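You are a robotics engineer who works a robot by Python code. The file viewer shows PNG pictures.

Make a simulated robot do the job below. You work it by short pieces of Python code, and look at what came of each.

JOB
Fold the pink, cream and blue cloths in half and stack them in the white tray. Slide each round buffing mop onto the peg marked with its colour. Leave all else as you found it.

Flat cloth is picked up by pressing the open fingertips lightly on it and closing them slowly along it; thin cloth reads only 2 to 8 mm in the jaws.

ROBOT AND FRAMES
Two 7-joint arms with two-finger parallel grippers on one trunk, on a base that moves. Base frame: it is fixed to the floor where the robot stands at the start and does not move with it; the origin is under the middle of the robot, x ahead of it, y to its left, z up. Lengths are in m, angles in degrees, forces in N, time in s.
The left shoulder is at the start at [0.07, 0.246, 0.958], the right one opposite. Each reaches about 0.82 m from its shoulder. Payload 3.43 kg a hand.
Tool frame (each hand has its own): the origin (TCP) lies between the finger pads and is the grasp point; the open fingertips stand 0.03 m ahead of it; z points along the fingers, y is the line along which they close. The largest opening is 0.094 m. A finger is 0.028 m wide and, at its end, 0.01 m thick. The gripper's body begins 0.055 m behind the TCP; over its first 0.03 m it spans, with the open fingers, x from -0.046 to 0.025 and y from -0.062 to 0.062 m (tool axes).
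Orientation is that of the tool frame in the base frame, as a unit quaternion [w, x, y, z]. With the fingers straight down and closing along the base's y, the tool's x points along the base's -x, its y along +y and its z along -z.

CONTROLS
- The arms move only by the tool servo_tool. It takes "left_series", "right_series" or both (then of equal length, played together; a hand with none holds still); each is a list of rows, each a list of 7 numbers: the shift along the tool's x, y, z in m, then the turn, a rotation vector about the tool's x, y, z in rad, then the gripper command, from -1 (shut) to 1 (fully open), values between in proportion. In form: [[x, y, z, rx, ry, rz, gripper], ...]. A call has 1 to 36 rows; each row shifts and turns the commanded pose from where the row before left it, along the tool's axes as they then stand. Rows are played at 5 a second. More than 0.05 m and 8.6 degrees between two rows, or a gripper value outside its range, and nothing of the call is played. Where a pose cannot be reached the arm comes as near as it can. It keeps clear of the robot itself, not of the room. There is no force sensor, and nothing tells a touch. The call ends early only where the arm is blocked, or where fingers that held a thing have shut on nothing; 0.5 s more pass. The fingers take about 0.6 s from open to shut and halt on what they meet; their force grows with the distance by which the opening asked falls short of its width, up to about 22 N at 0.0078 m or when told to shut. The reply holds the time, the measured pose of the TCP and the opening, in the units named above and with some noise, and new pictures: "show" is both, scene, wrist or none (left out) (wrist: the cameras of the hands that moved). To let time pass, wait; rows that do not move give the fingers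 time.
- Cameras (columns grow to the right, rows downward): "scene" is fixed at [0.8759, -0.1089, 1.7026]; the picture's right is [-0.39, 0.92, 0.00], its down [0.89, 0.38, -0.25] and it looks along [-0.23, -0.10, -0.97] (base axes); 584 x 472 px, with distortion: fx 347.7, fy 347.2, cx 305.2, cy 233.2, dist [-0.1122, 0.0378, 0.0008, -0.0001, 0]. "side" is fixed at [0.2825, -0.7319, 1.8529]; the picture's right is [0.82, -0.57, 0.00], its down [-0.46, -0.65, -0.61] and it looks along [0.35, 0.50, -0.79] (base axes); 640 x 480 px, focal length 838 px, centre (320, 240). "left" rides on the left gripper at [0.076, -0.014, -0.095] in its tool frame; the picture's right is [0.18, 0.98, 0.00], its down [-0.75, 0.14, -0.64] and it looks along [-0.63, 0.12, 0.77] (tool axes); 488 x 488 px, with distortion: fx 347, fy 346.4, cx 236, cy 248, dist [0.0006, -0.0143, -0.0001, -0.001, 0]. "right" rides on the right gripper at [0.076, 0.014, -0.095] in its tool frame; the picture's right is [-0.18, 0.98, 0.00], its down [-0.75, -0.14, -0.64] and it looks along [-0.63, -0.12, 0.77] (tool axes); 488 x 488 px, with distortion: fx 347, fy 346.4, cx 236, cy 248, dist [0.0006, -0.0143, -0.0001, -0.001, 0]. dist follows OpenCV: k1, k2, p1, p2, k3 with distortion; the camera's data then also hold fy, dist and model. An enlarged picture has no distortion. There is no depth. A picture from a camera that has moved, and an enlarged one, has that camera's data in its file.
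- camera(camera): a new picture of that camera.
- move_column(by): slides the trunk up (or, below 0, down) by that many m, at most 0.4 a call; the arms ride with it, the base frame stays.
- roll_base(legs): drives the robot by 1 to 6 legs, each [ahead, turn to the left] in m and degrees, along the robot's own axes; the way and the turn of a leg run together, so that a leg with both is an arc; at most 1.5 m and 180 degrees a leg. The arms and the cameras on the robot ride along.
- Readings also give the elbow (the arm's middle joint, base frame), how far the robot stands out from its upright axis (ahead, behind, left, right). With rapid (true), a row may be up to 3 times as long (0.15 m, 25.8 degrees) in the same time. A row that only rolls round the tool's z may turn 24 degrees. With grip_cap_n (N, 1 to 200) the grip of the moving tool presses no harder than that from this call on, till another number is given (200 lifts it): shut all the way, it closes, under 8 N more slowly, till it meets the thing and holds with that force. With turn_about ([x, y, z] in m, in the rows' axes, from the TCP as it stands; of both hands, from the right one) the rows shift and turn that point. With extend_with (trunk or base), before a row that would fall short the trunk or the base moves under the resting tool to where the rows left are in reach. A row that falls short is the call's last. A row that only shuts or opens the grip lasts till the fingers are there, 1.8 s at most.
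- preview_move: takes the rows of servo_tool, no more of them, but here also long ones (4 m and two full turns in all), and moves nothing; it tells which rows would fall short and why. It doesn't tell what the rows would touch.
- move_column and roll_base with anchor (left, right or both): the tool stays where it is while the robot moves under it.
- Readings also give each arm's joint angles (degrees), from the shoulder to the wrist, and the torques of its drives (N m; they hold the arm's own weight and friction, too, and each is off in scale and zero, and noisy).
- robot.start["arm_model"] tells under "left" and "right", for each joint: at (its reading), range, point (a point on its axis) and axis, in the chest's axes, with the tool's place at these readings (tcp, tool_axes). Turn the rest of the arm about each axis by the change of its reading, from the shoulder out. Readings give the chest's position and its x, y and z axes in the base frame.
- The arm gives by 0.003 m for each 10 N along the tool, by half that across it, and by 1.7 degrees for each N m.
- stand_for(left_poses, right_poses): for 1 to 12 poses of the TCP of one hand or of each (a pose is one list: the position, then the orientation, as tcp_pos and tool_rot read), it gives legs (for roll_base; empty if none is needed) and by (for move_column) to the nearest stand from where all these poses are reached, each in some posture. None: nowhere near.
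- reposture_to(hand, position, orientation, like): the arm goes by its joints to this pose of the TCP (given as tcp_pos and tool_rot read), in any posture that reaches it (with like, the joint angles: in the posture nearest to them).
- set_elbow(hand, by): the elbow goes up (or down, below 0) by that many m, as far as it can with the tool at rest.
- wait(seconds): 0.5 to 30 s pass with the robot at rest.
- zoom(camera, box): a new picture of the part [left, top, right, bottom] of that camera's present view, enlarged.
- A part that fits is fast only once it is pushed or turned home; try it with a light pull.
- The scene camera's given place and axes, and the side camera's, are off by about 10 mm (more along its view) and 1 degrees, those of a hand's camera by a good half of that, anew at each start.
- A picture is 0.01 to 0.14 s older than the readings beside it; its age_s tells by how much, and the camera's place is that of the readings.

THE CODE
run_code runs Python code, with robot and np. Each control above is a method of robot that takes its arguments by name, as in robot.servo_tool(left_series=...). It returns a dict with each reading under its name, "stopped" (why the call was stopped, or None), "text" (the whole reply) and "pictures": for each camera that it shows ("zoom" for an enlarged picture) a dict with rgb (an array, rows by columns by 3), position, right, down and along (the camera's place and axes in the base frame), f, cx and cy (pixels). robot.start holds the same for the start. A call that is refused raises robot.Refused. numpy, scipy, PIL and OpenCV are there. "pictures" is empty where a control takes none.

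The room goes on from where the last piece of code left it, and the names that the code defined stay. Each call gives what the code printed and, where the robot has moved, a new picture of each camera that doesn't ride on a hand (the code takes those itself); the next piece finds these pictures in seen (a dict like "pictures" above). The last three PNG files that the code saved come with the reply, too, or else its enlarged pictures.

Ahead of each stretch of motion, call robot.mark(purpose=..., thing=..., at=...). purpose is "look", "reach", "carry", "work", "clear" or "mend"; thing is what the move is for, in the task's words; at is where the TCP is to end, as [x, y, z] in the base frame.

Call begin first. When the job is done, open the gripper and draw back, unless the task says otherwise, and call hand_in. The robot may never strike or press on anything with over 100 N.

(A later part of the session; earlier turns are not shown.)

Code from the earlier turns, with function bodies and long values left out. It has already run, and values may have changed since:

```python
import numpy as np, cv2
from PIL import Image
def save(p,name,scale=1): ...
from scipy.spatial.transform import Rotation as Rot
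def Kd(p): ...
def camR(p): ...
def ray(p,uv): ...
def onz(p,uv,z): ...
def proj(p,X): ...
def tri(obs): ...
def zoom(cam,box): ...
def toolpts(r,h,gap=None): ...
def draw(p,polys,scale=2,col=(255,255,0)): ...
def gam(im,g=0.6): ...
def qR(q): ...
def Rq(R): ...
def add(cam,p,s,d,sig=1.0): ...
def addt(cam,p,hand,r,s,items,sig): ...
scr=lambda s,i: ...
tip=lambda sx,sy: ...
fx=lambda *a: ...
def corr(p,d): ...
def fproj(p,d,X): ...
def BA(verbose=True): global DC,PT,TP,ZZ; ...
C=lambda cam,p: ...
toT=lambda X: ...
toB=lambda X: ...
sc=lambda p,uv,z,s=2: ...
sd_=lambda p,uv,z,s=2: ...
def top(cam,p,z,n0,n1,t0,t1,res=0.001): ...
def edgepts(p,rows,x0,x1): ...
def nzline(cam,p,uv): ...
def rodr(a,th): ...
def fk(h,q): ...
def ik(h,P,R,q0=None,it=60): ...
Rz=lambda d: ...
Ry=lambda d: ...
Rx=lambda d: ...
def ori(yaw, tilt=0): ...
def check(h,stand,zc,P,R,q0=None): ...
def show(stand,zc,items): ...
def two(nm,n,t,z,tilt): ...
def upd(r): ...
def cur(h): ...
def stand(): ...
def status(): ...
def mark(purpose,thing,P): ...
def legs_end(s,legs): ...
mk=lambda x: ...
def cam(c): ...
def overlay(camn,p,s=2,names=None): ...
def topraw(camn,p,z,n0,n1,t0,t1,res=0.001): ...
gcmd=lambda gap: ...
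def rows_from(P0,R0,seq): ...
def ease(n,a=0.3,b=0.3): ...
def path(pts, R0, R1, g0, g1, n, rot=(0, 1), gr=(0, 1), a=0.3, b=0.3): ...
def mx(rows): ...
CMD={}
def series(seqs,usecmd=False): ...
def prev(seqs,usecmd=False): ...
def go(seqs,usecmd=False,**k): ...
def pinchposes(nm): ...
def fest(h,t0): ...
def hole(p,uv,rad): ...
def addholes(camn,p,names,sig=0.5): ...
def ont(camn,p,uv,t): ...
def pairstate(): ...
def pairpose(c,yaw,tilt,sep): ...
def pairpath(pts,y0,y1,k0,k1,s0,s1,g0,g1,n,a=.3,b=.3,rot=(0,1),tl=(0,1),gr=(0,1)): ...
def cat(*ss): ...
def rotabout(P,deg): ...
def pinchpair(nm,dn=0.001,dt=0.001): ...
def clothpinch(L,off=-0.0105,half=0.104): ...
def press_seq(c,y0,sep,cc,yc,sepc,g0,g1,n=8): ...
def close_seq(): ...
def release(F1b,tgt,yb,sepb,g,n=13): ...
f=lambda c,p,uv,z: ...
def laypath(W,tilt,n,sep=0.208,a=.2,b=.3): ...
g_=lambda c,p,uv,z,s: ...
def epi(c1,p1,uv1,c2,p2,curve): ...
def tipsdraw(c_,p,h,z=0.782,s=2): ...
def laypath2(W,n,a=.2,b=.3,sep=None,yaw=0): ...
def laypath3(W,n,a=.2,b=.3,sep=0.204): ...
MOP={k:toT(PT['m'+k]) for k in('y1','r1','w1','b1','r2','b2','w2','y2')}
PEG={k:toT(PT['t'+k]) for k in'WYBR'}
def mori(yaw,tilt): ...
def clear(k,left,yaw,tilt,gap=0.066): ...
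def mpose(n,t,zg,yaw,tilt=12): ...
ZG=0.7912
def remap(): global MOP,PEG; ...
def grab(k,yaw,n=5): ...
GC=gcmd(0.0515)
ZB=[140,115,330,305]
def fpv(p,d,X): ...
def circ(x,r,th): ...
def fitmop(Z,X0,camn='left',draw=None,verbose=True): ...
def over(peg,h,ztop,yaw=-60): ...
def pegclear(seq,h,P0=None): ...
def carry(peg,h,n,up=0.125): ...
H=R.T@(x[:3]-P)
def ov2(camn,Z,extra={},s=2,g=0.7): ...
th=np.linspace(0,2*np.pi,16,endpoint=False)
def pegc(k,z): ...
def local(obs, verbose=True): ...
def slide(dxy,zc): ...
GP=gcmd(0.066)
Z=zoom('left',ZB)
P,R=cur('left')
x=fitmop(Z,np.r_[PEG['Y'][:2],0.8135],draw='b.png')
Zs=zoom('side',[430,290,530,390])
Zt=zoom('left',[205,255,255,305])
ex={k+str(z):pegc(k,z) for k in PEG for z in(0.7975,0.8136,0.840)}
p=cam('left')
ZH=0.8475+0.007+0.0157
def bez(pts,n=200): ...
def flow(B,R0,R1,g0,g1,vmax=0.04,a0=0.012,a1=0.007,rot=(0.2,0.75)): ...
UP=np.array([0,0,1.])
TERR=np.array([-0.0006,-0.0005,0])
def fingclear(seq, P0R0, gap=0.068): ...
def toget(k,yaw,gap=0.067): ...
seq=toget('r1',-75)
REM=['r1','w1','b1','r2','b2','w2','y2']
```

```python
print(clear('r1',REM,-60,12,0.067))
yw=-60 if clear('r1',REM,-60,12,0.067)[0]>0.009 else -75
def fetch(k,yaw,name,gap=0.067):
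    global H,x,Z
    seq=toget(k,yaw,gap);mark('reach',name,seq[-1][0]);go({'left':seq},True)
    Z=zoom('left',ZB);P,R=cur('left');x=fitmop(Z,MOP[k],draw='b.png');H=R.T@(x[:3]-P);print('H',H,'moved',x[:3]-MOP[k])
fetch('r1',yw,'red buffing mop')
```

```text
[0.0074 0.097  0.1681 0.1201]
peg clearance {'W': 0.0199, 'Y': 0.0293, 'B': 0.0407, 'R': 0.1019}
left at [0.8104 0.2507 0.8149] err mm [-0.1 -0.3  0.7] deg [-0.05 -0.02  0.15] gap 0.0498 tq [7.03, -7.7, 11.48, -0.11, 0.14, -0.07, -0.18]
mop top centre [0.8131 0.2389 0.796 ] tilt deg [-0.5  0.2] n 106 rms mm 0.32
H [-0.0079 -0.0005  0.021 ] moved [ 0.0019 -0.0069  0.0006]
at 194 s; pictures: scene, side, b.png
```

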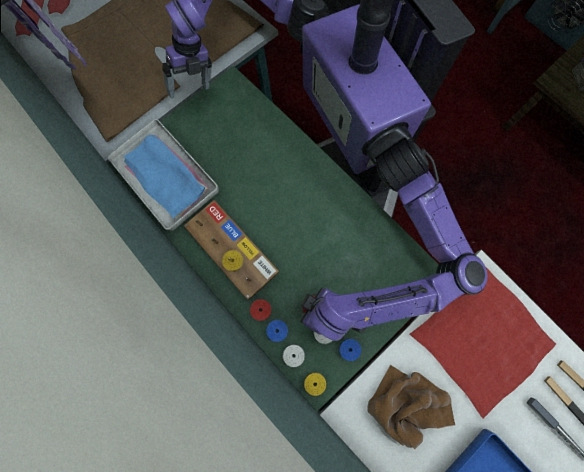

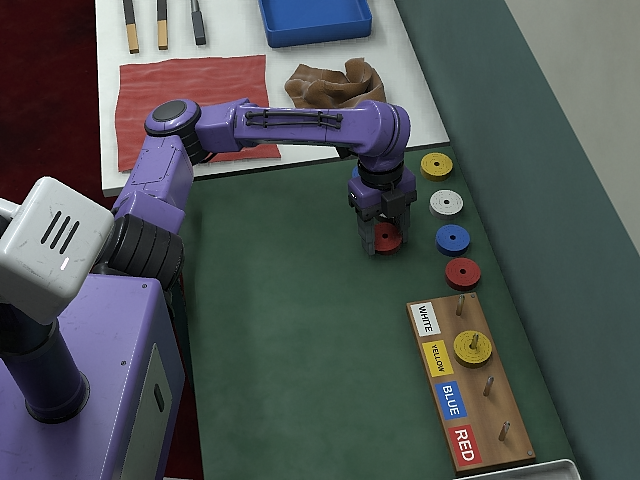

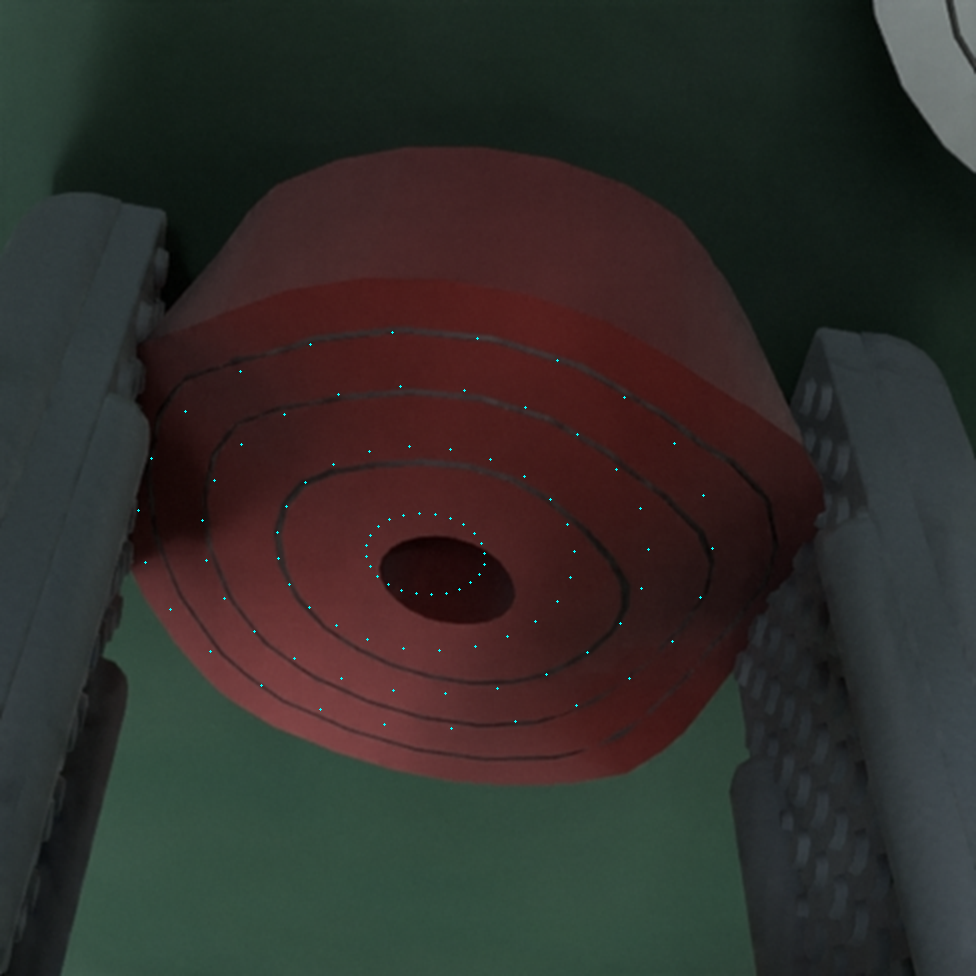

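```python
r=robot.camera(camera='left');print(r['text']);save(r['pictures']['left'],'a.png',2)
Zs=zoom('side',[345,200,435,270]);save(Zs,'c.png',1.5)
print(GC,[s[2] for s in seq])
```

```text
taken
0.0957446808510638 [np.float64(0.4042553191489362), np.float64(0.4042553191489362), np.float64(0.4042553191489362), np.float64(0.40598204971903823), np.float64(0.41014719136644623), np.float64(0.4143123330138543), np.float64(0.41847747466126245), np.float64(0.4226420468125908), np.float64(0.4255319148936172), np.float64(0.4255319148936172), np.float64(0.4255319148936172), np.float64(0.4255319148936172), np.float64(0.4255319148936172), np.float64(0.4255319148936172), 0.0957446808510638]
at 194 s; pictures: a.png, c.png
```

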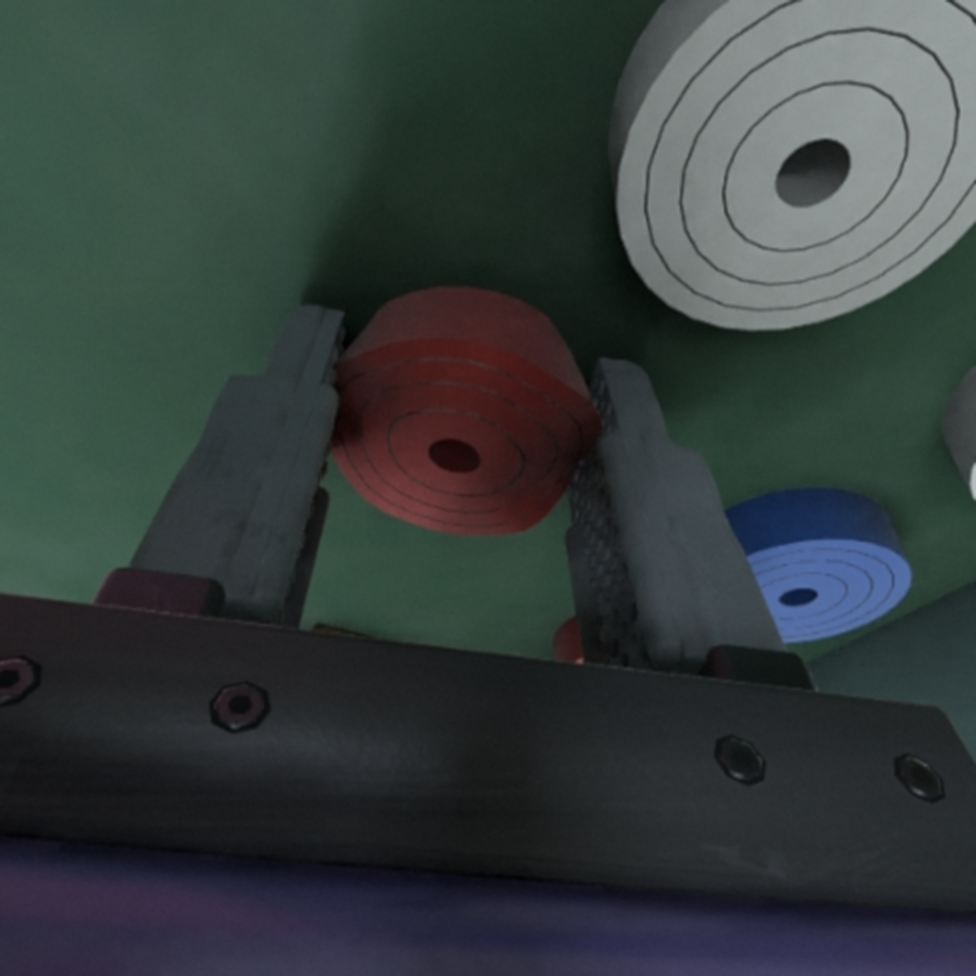

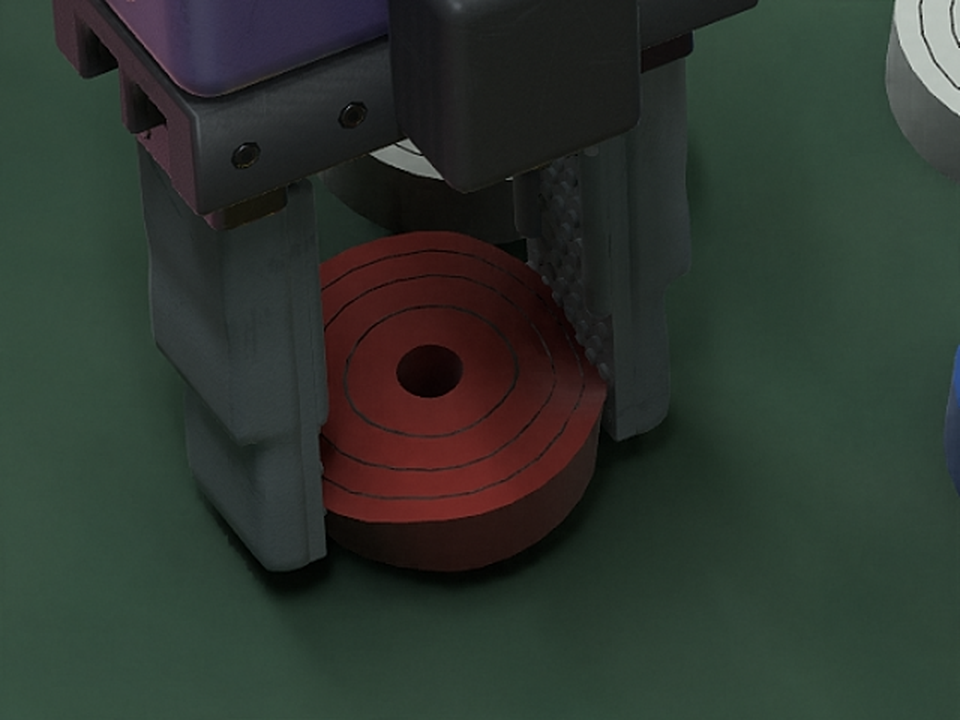

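```python
P,R=CMD['left'];GC=gcmd(0.0529)
r=go({'left':[(P,R,GC)]},True);print(r['text'])
Z=zoom('left',ZB);P,R=cur('left');x=fitmop(Z,MOP['r1'],draw='b.png');H=R.T@(x[:3]-P);print('H',H,'moved',x[:3]-MOP['r1'])
```

```text
left at [0.8104 0.2507 0.8149] err mm [-0.1 -0.4  0.7] deg [-0.05 -0.02  0.15] gap 0.0531 tq [6.79, -8.32, 11.4, -0.78, 0.14, -0.12, -0.09]
clock: 194.9
left_tcp_pos: [0.8415, -0.1072, 0.8149]
left_tool_rot: [0.068, 0.758, 0.644, -0.08]
left_finger_gap: 0.0531
left_joint angles: [146.4, 103.7, 47.8, 115.5, -44.9, -121.2, 0.1]
left_joint torques: [6.79, -8.32, 11.4, -0.78, 0.14, -0.12, -0.09]
left_elbow: [0.644, 0.182, 0.906]
right_tcp_pos: [0.4264, -0.655, 0.9102]
right_tool_rot: [0.106, -0.46, 0.871, -0.137]
right_finger_gap: 0.0927
right_joint angles: [106.5, 73.6, 97.6, 127.5, -49.2, -109.6, -5.7]
right_joint torques: [7.76, -0.77, 7.29, -2.17, -0.18, 0.06, -0.04]
right_elbow: [0.052, -0.692, 0.991]
left joints allow a turn about the tool's z of: [180.0, -170.0]
trunk travel left (down, up): [-0.537, 0.303]
robot x, y, heading: [0.2544, -0.1865, -40.1]
stands out: [0.5, 0.27, 0.6, 0.58]
chest position: [0.2534, -0.1856, 0.9561]
chest axes: [[0.7624, -0.6471, 0.0], [0.6471, 0.7624, 0.0], [0.0, 0.0, 1.0]]
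mop top centre [0.8129 0.2459 0.7965] tilt deg [-0.3 -2.6] n 216 rms mm 0.13
H [-0.0013  0.0012  0.0191] moved [0.0018 0.0001 0.0012]
at 195 s; pictures: scene, side, b.png
```

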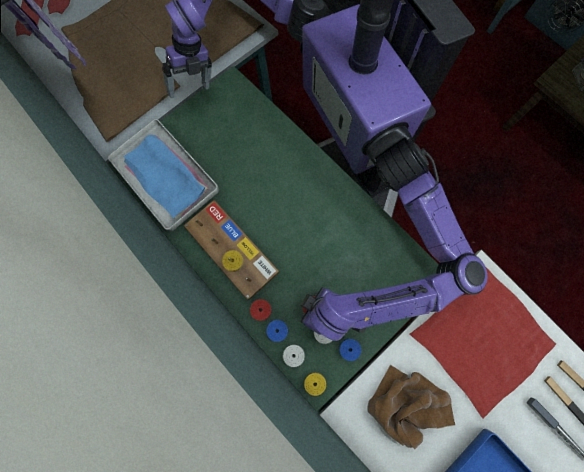

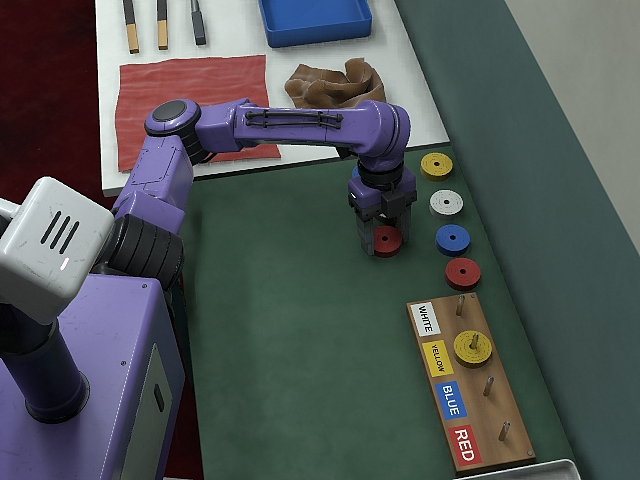

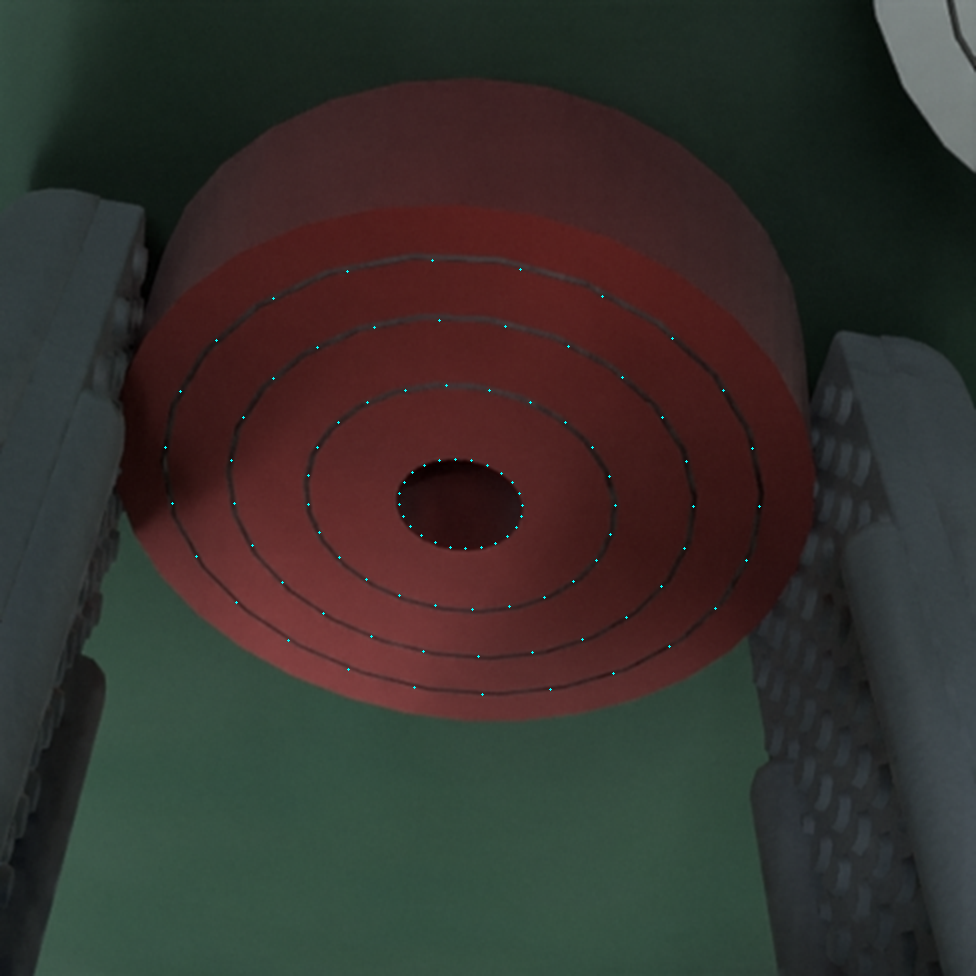

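```python
def inhand():
    P,R=cur('left');return R.T@(x[:3]-P),R.T@Rot.from_rotvec([x[3],x[4],0]).as_matrix()[:,2]
def over(peg,ztop,yaw=-60):
    h,nn=inhand();R=mori(yaw,12);v=R@nn;a=np.cross(v,UP);R=Rot.from_rotvec(a/max(np.linalg.norm(a),1e-9)*np.arcsin(np.linalg.norm(a))).as_matrix()@R
    return np.array([PEG[peg][0],PEG[peg][1],ztop])-R@h-TERR,R
def carry(peg,yaw=-60,up=0.085,up2=0.022,back=0):
    P0,R0=CMD['left'];P,R=over(peg,ZH,yaw);A=P0+UP*0.025;b=P+UP*up2;b[:2]+=(P0-P)[:2]*0.05
    B=np.r_[[P0],bez([A,A+UP*up+[-back,0,0],b,P])]
    seq=flow(B,R0,R,GC,GC,vmax=0.04,a0=0.01,a1=0.008);print('mop over pegs',pegclear(seq,inhand()[0]))
    return seq
for yw in(-75,-60):
    seq=carry('R',yw);prev({'left':seq},True)
print(np.array([s[0] for s in seq]).round(3))
print([ (j['at'],j['range']) for j in robot.start['arm_model']['left']['joints']] if 'joints' in robot.start['arm_model']['left'] else robot.start['arm_model']['left'])
```

```text
mop over pegs {'W': 0.0197, 'Y': 0.0221, 'B': 0.0141, 'R': 0.007}
{'left_series': (np.float64(0.0399), np.float64(0.4), 15)}
every row is in reach
mop over pegs {'W': 0.0197, 'Y': 0.0221, 'B': 0.0141, 'R': 0.007}
{'left_series': (np.float64(0.0399), np.float64(2.6), 15)}
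every row is in reach
[[ 0.81   0.251  0.82 ]
 [ 0.81   0.251  0.835]
 [ 0.812  0.244  0.859]
 [ 0.818  0.215  0.879]
 [ 0.826  0.178  0.891]
 [ 0.834  0.14   0.898]
 [ 0.842  0.101  0.902]
 [ 0.85   0.062  0.905]
 [ 0.858  0.023  0.905]
 [ 0.866 -0.016  0.904]
 [ 0.873 -0.052  0.902]
 [ 0.879 -0.079  0.899]
 [ 0.883 -0.099  0.895]
 [ 0.886 -0.111  0.891]
 [ 0.886 -0.114  0.889]]
{'at': [148.23, 0.56, 9.27, 77.64, 18.69, -84.18, 33.73], 'range': [[-66.0, 170.0], [-23.0, 147.0], [-147.0, 147.0], [2.0, 144.0], [-164.0, 164.0], [-164.0, 164.0], [-172.0, 172.0]], 'point': [[0.0699, 0.1771, 0.0001], [0.0699, 0.2463, 0.0001], [0.1156, 0.2472, 0.0739], [0.2472, 0.2444, 0.2309], [0.357, 0.2291, 0.2241], [0.5692, 0.1938, 0.1504], [0.5693, 0.1937, 0.0954]], 'axis': [[0.0, -1.0, 0.0], [-0.8502, 0.0, 0.5264], [-0.5264, -0.0098, -0.8502], [0.1319, 0.9869, -0.093], [-0.9332, 0.1552, 0.3242], [-0.4821, -0.7197, 0.4997], [-0.002, 0.0006, 1.0]], 'slides': [False, False, False, False, False, False, False], 'tcp': [0.5696, 0.1936, -0.0396], 'tool_axes': [[-1.0, 0.0004, -0.002], [0.0004, 1.0, -0.0006], [0.002, -0.0006, -1.0]]}
at 195 s; pictures: scene, side
```

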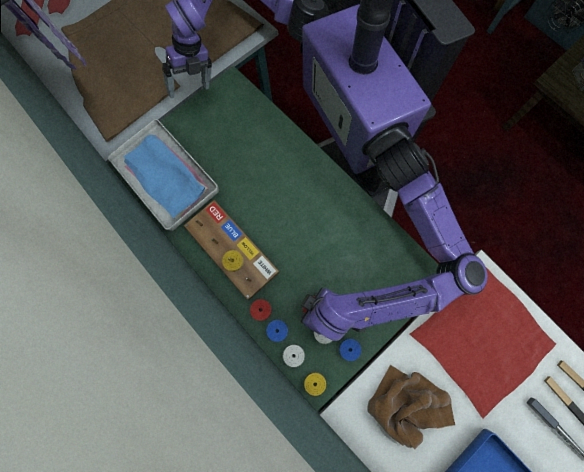

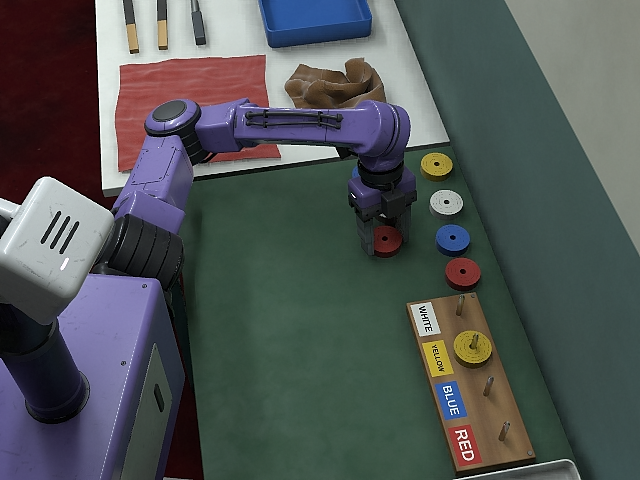

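```python
def bring(peg,name,level,**k):
    global x,Z,H,Lp
    seq=carry(peg,**k);mark('carry',name,over(peg,0.8136+0.0157*level)[0]);H=inhand()[0]
    go({'left':seq},True)
    Z=zoom('left',ZB);P,R=cur('left');x=fitmop(Z,P+R@H,draw='b.png');print('H',inhand()[0],'hole-peg mm',((x[:3]-PEG[peg])*1000).round(1))
    Lp=cam('left');ex={k+str(z):pegc(k,z) for k in PEG for z in(0.7978,0.841)}
    Image.fromarray(ov2('left',zoom('left',[80,0,400,320]),ex)).save('a.png')
    u=fproj(seen['side'],DC['side'],toB(PEG[peg]));Zs=zoom('side',[u[0]-50,u[1]-35,u[0]+50,u[1]+40]);ex['hole']=circ(x,0.0048,th)
    Image.fromarray(ov2('side',Zs,ex)).save('c.png')
bring('R','red buffing mop',0)
```

```text
mop over pegs {'W': 0.0197, 'Y': 0.0221, 'B': 0.0141, 'R': 0.007}
left at [ 0.886  -0.1147  0.8892] err mm [-0.3 -0.6  0.5] deg [-0.    0.02 -0.19] gap 0.0531 tq [14.96, 1.26, 10.64, -4.22, 0.05, -0.04, -0.16]
mop top centre [ 0.8888 -0.1195  0.8688] tilt deg [ 0.6 -4.3] n 216 rms mm 0.19
H [-0.0016  0.0009  0.0211] hole-peg mm [ 0.3 -0.8 21.3]
at 199 s; pictures: scene, side, b.png, a.png, c.png
```

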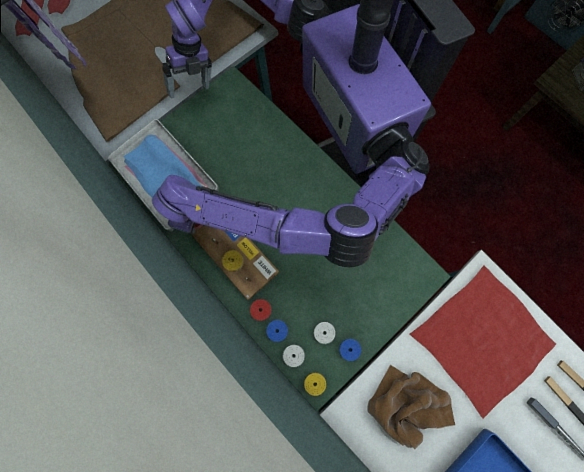

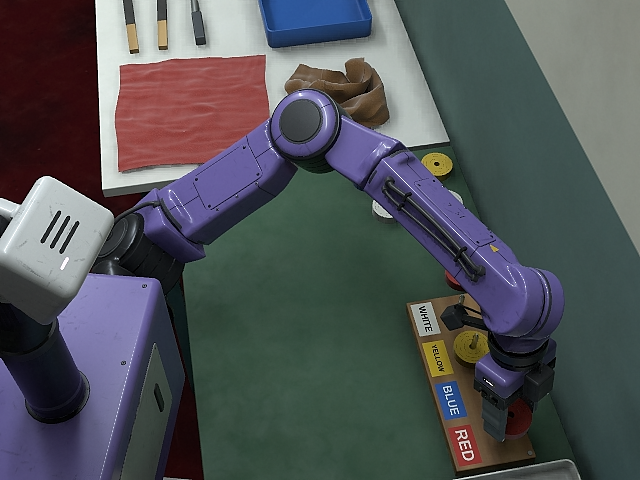

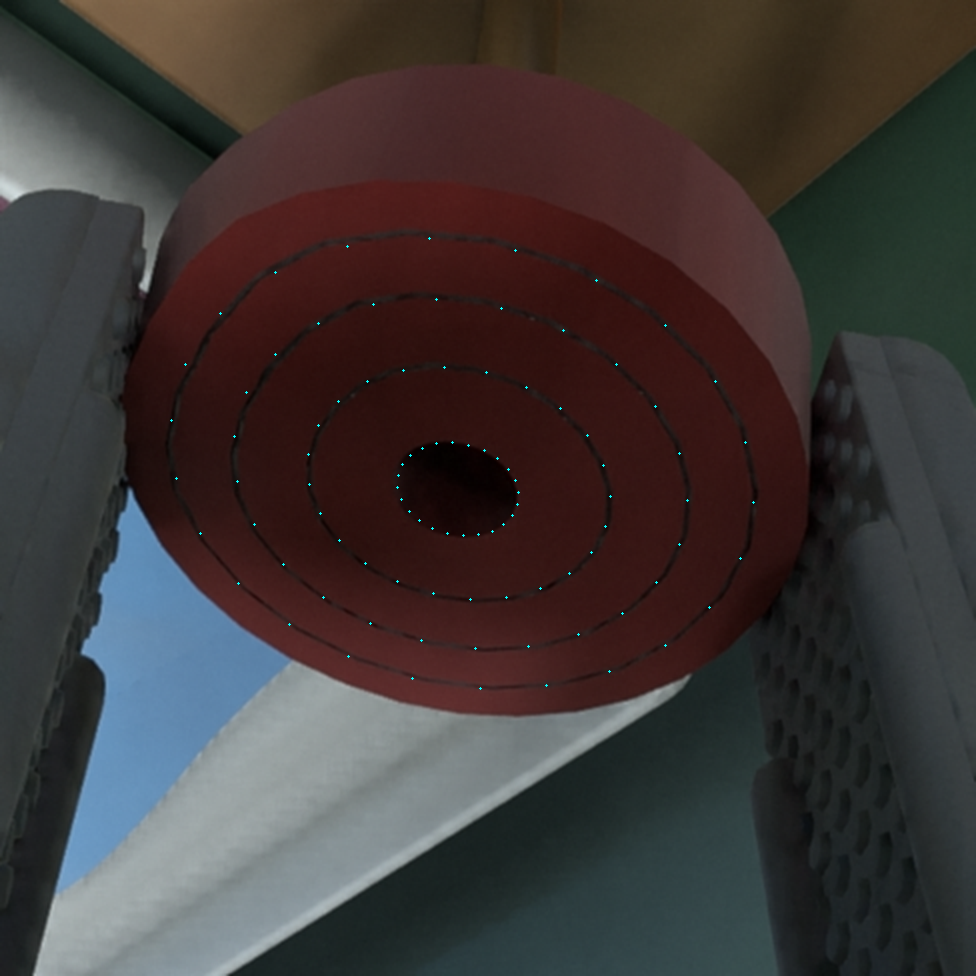

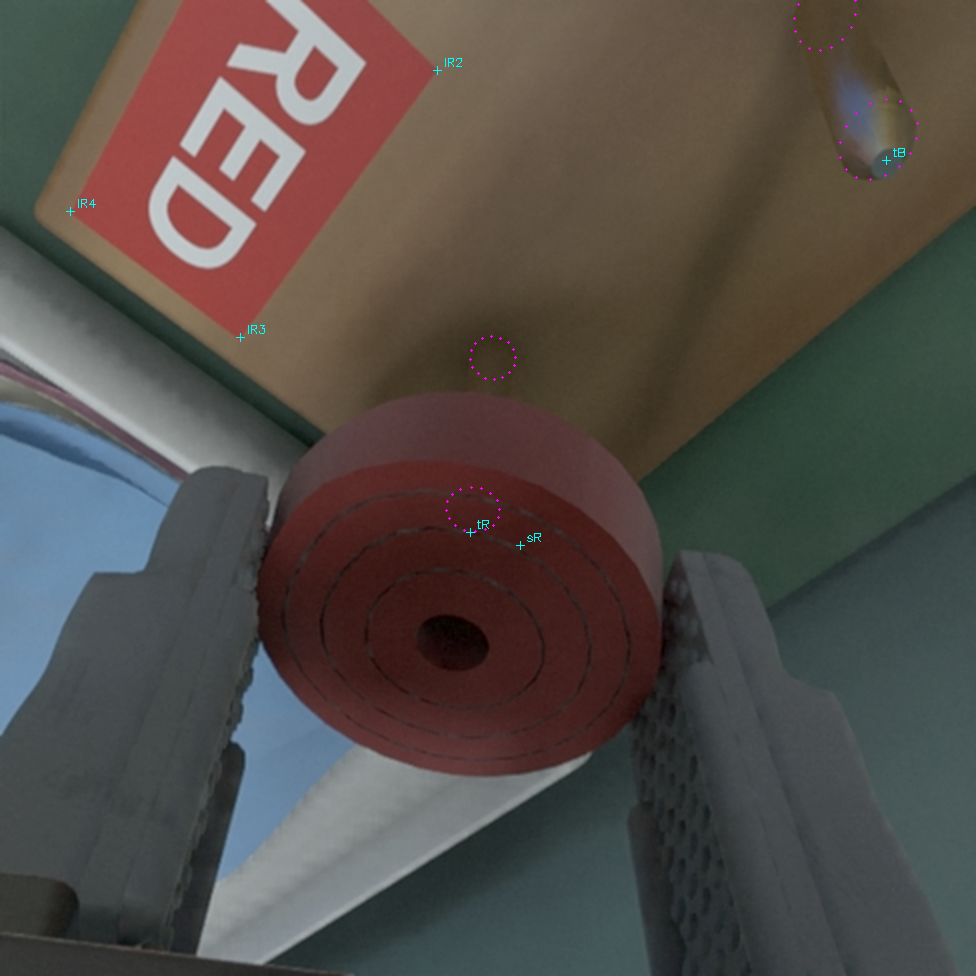

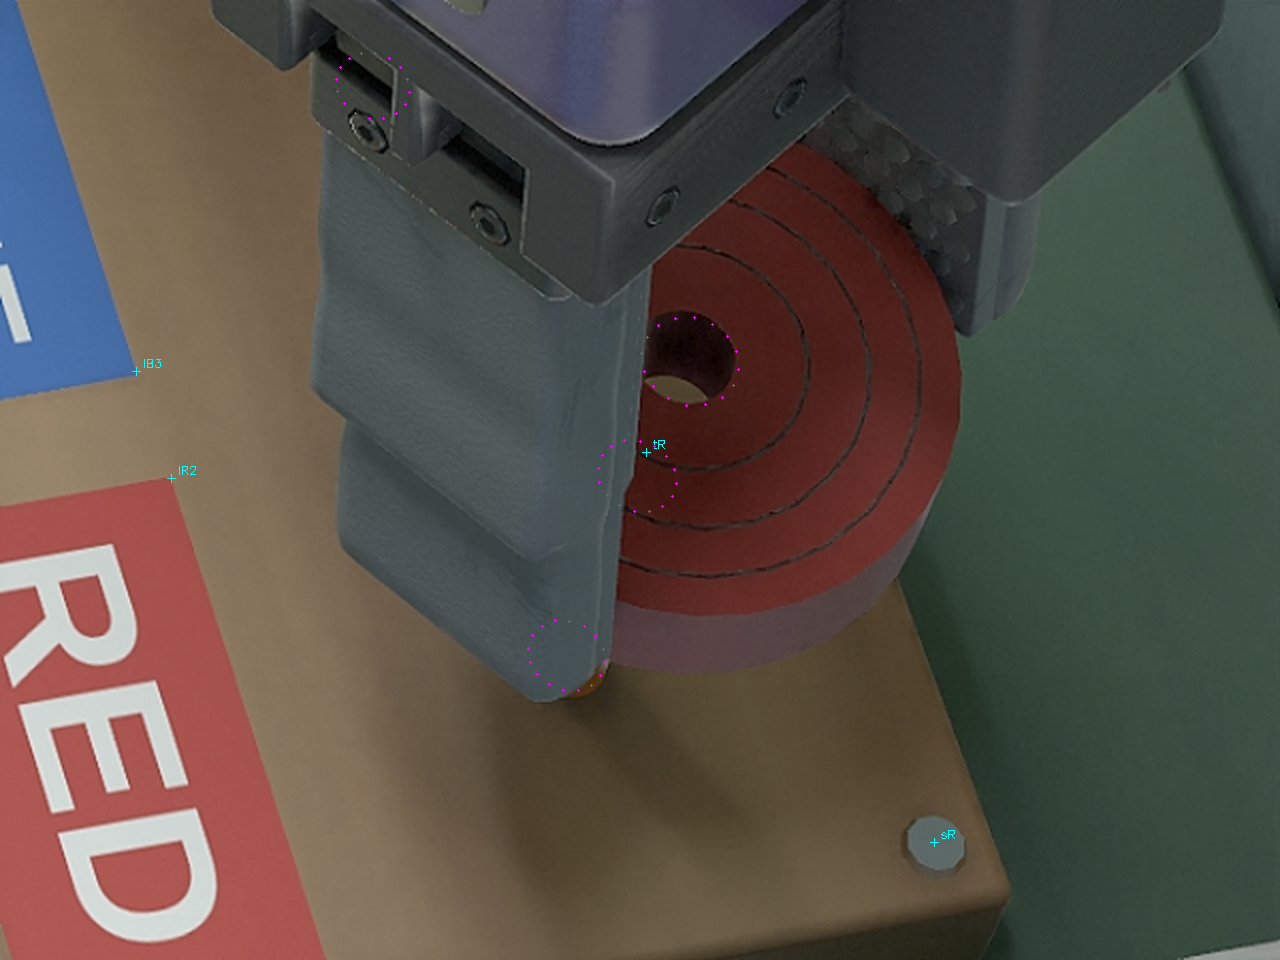

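```python
def down(peg,level,dxy):
    global x,Z
    zc=CMD['left'][0][2]-(x[2]-(0.8140+0.0157*level));zc=max(zc,0.8315+0.0157*level);print('zc',zc)
    go({'left':slide(np.array(dxy)/1000,zc)},True)
    Z=zoom('left',ZB);x=fitmop(Z,np.r_[PEG[peg][:2],0.8140+0.0157*level],draw='b.png');print('hole-peg mm',((x[:3]-PEG[peg])*1000).round(1))
    u=fproj(seen['side'],DC['side'],toB(PEG[peg]));Zs=zoom('side',[u[0]-55,u[1]-30,u[0]+45,u[1]+45]);save(Zs,'c.png',1.5)
down('R',0,(-0.6,0.5))
```

```text
zc 0.8339157763130876
left at [ 0.8858 -0.114   0.8344] err mm [ 0.  -0.3  0.5] deg [-0.    0.02 -0.19] gap 0.0531 tq [15.27, 0.22, 10.49, -4.1, 0.05, -0.04, -0.17]
mop top centre [ 0.8886 -0.1189  0.8139] tilt deg [ 0.5 -4. ] n 198 rms mm 0.18
hole-peg mm [  0.1  -0.2 -33.6]
at 201 s; pictures: scene, side, b.png, c.png
```

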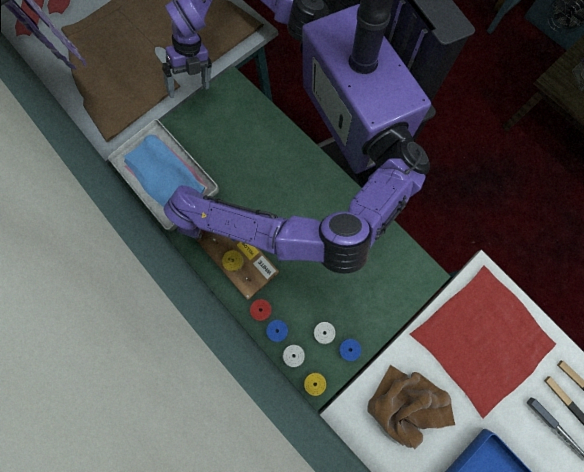

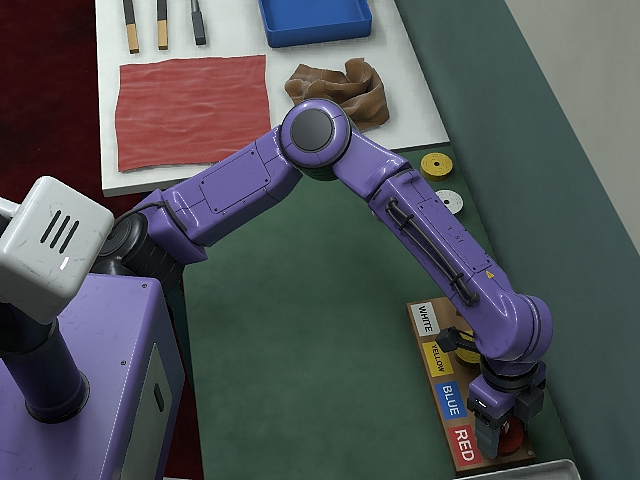

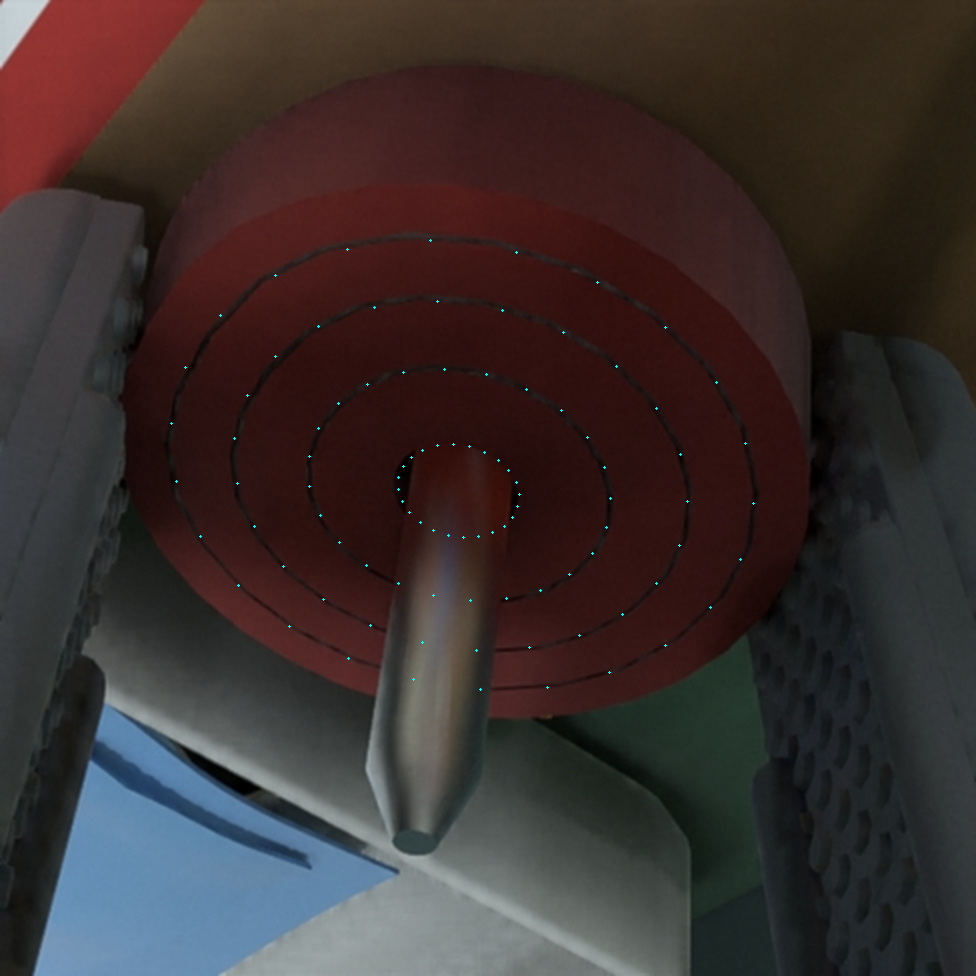

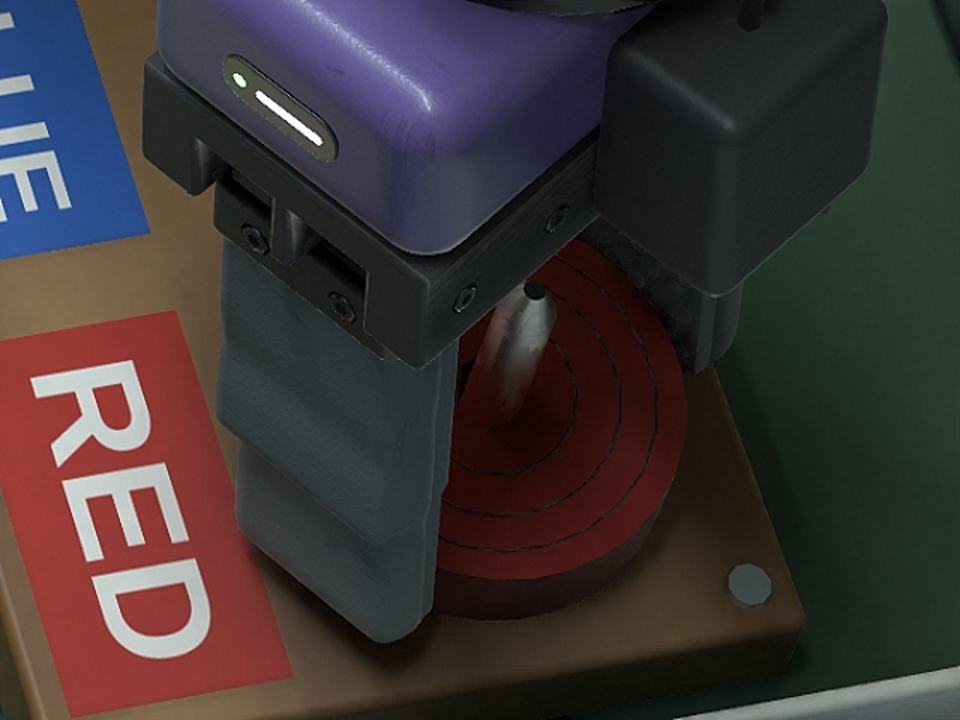

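```python
def letgo(name):
    P,R=CMD['left'];mark('clear',name,P);go({'left':[(P,R,GP)]},True)
letgo('red buffing mop')
Z=zoom('left',ZB);x=fitmop(Z,np.r_[PEG['R'][:2],0.8136]);print((x[:3]-PEG['R'])*1000)
REM.remove('r1');print(clear('w1',REM,-60,12,0.067))
GC=gcmd(0.052)
def fetch(k,yaw,name,gap=0.067):
    global H,x,Z
    seq=toget(k,yaw,gap);seq[-2]=(seq[-2][0],seq[-2][1],gcmd(0.062))
    mark('reach',name,seq[-1][0]);go({'left':seq},True,grip_cap_n=3)
    Z=zoom('left',ZB);P,R=cur('left');x=fitmop(Z,MOP[k],draw='b.png');H=R.T@(x[:3]-P);print('H',H,'moved',x[:3]-MOP[k])
if abs(x[2]-0.8136)<0.002: fetch('w1',-60,'white buffing mop')
```

```text
left at [ 0.8859 -0.1141  0.8342] err mm [ 0.2 -0.4  0.3] deg [-0.    0.02 -0.19] gap 0.0659 tq [15.03, 0.13, 10.75, -4.13, 0.11, -0.14, -0.11]
mop top centre [ 0.889  -0.1183  0.8135] tilt deg [0.1 0.1] n 197 rms mm 0.06
[  0.487    0.4693 -34.0127]
[0.0271 0.1597 0.0994 0.0956]
peg clearance {'W': 0.0276, 'Y': 0.0233, 'B': 0.0158, 'R': 0.0257}
left at [0.8337 0.3189 0.8141] err mm [-0.1 -0.4 -0.1] deg [-0.12 -0.03  0.15] gap 0.0531 tq [6.91, -9.29, 11.65, -0.28, 0.15, -0.12, -0.16]
mop top centre [0.8372 0.3153 0.7952] tilt deg [0.  0.1] n 216 rms mm 0.06
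H [-0.0008  0.0013  0.0195] moved [ 0.0016  0.0008 -0.0002]
at 206 s; pictures: scene, side, b.png
```

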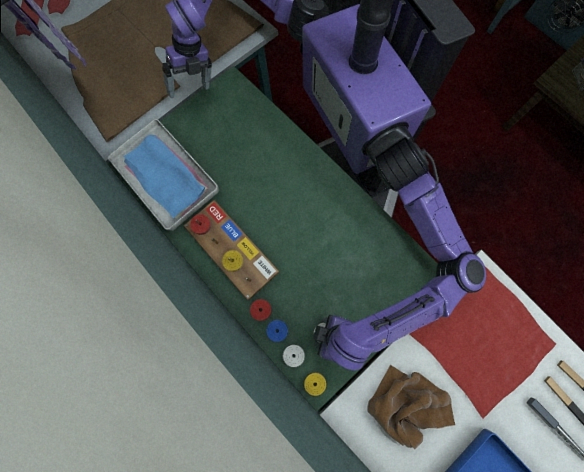

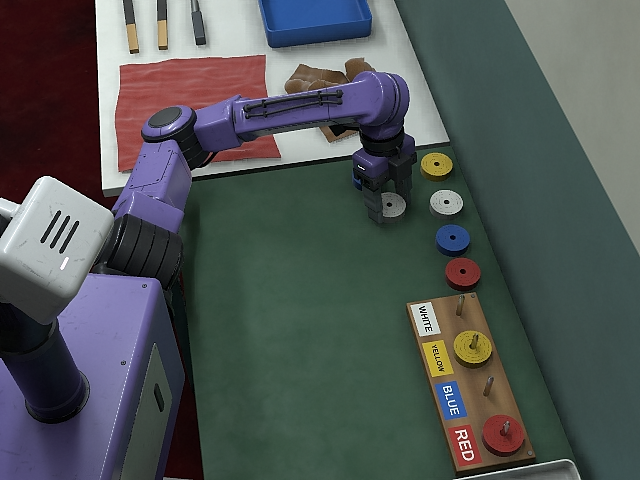

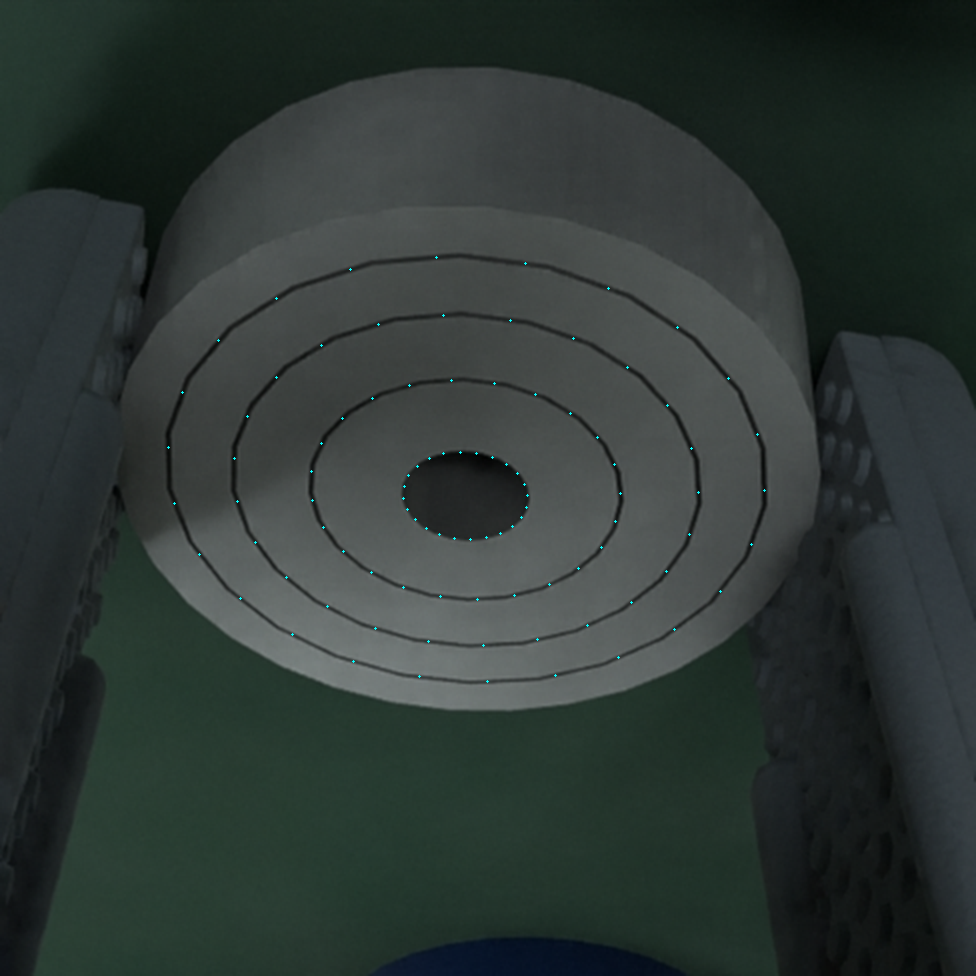

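```python
bring('W','white buffing mop',0,up=0.075,up2=0.028)
```

```text
mop over pegs {'W': 0.007}
left at [0.8848 0.0892 0.8895] err mm [-0.5 -0.7  0.4] deg [-0.05  0.19  0.05] gap 0.0524 tq [11.56, -4.35, 11.73, -2.81, 0.04, -0.04, -0.17]
mop top centre [0.8878 0.0871 0.8717] tilt deg [ 0.8 -2.1] n 115 rms mm 0.33
H [0.0005 0.0017 0.018 ] hole-peg mm [-0.4  1.3 24.2]
at 209 s; pictures: scene, side, b.png, a.png, c.png
```

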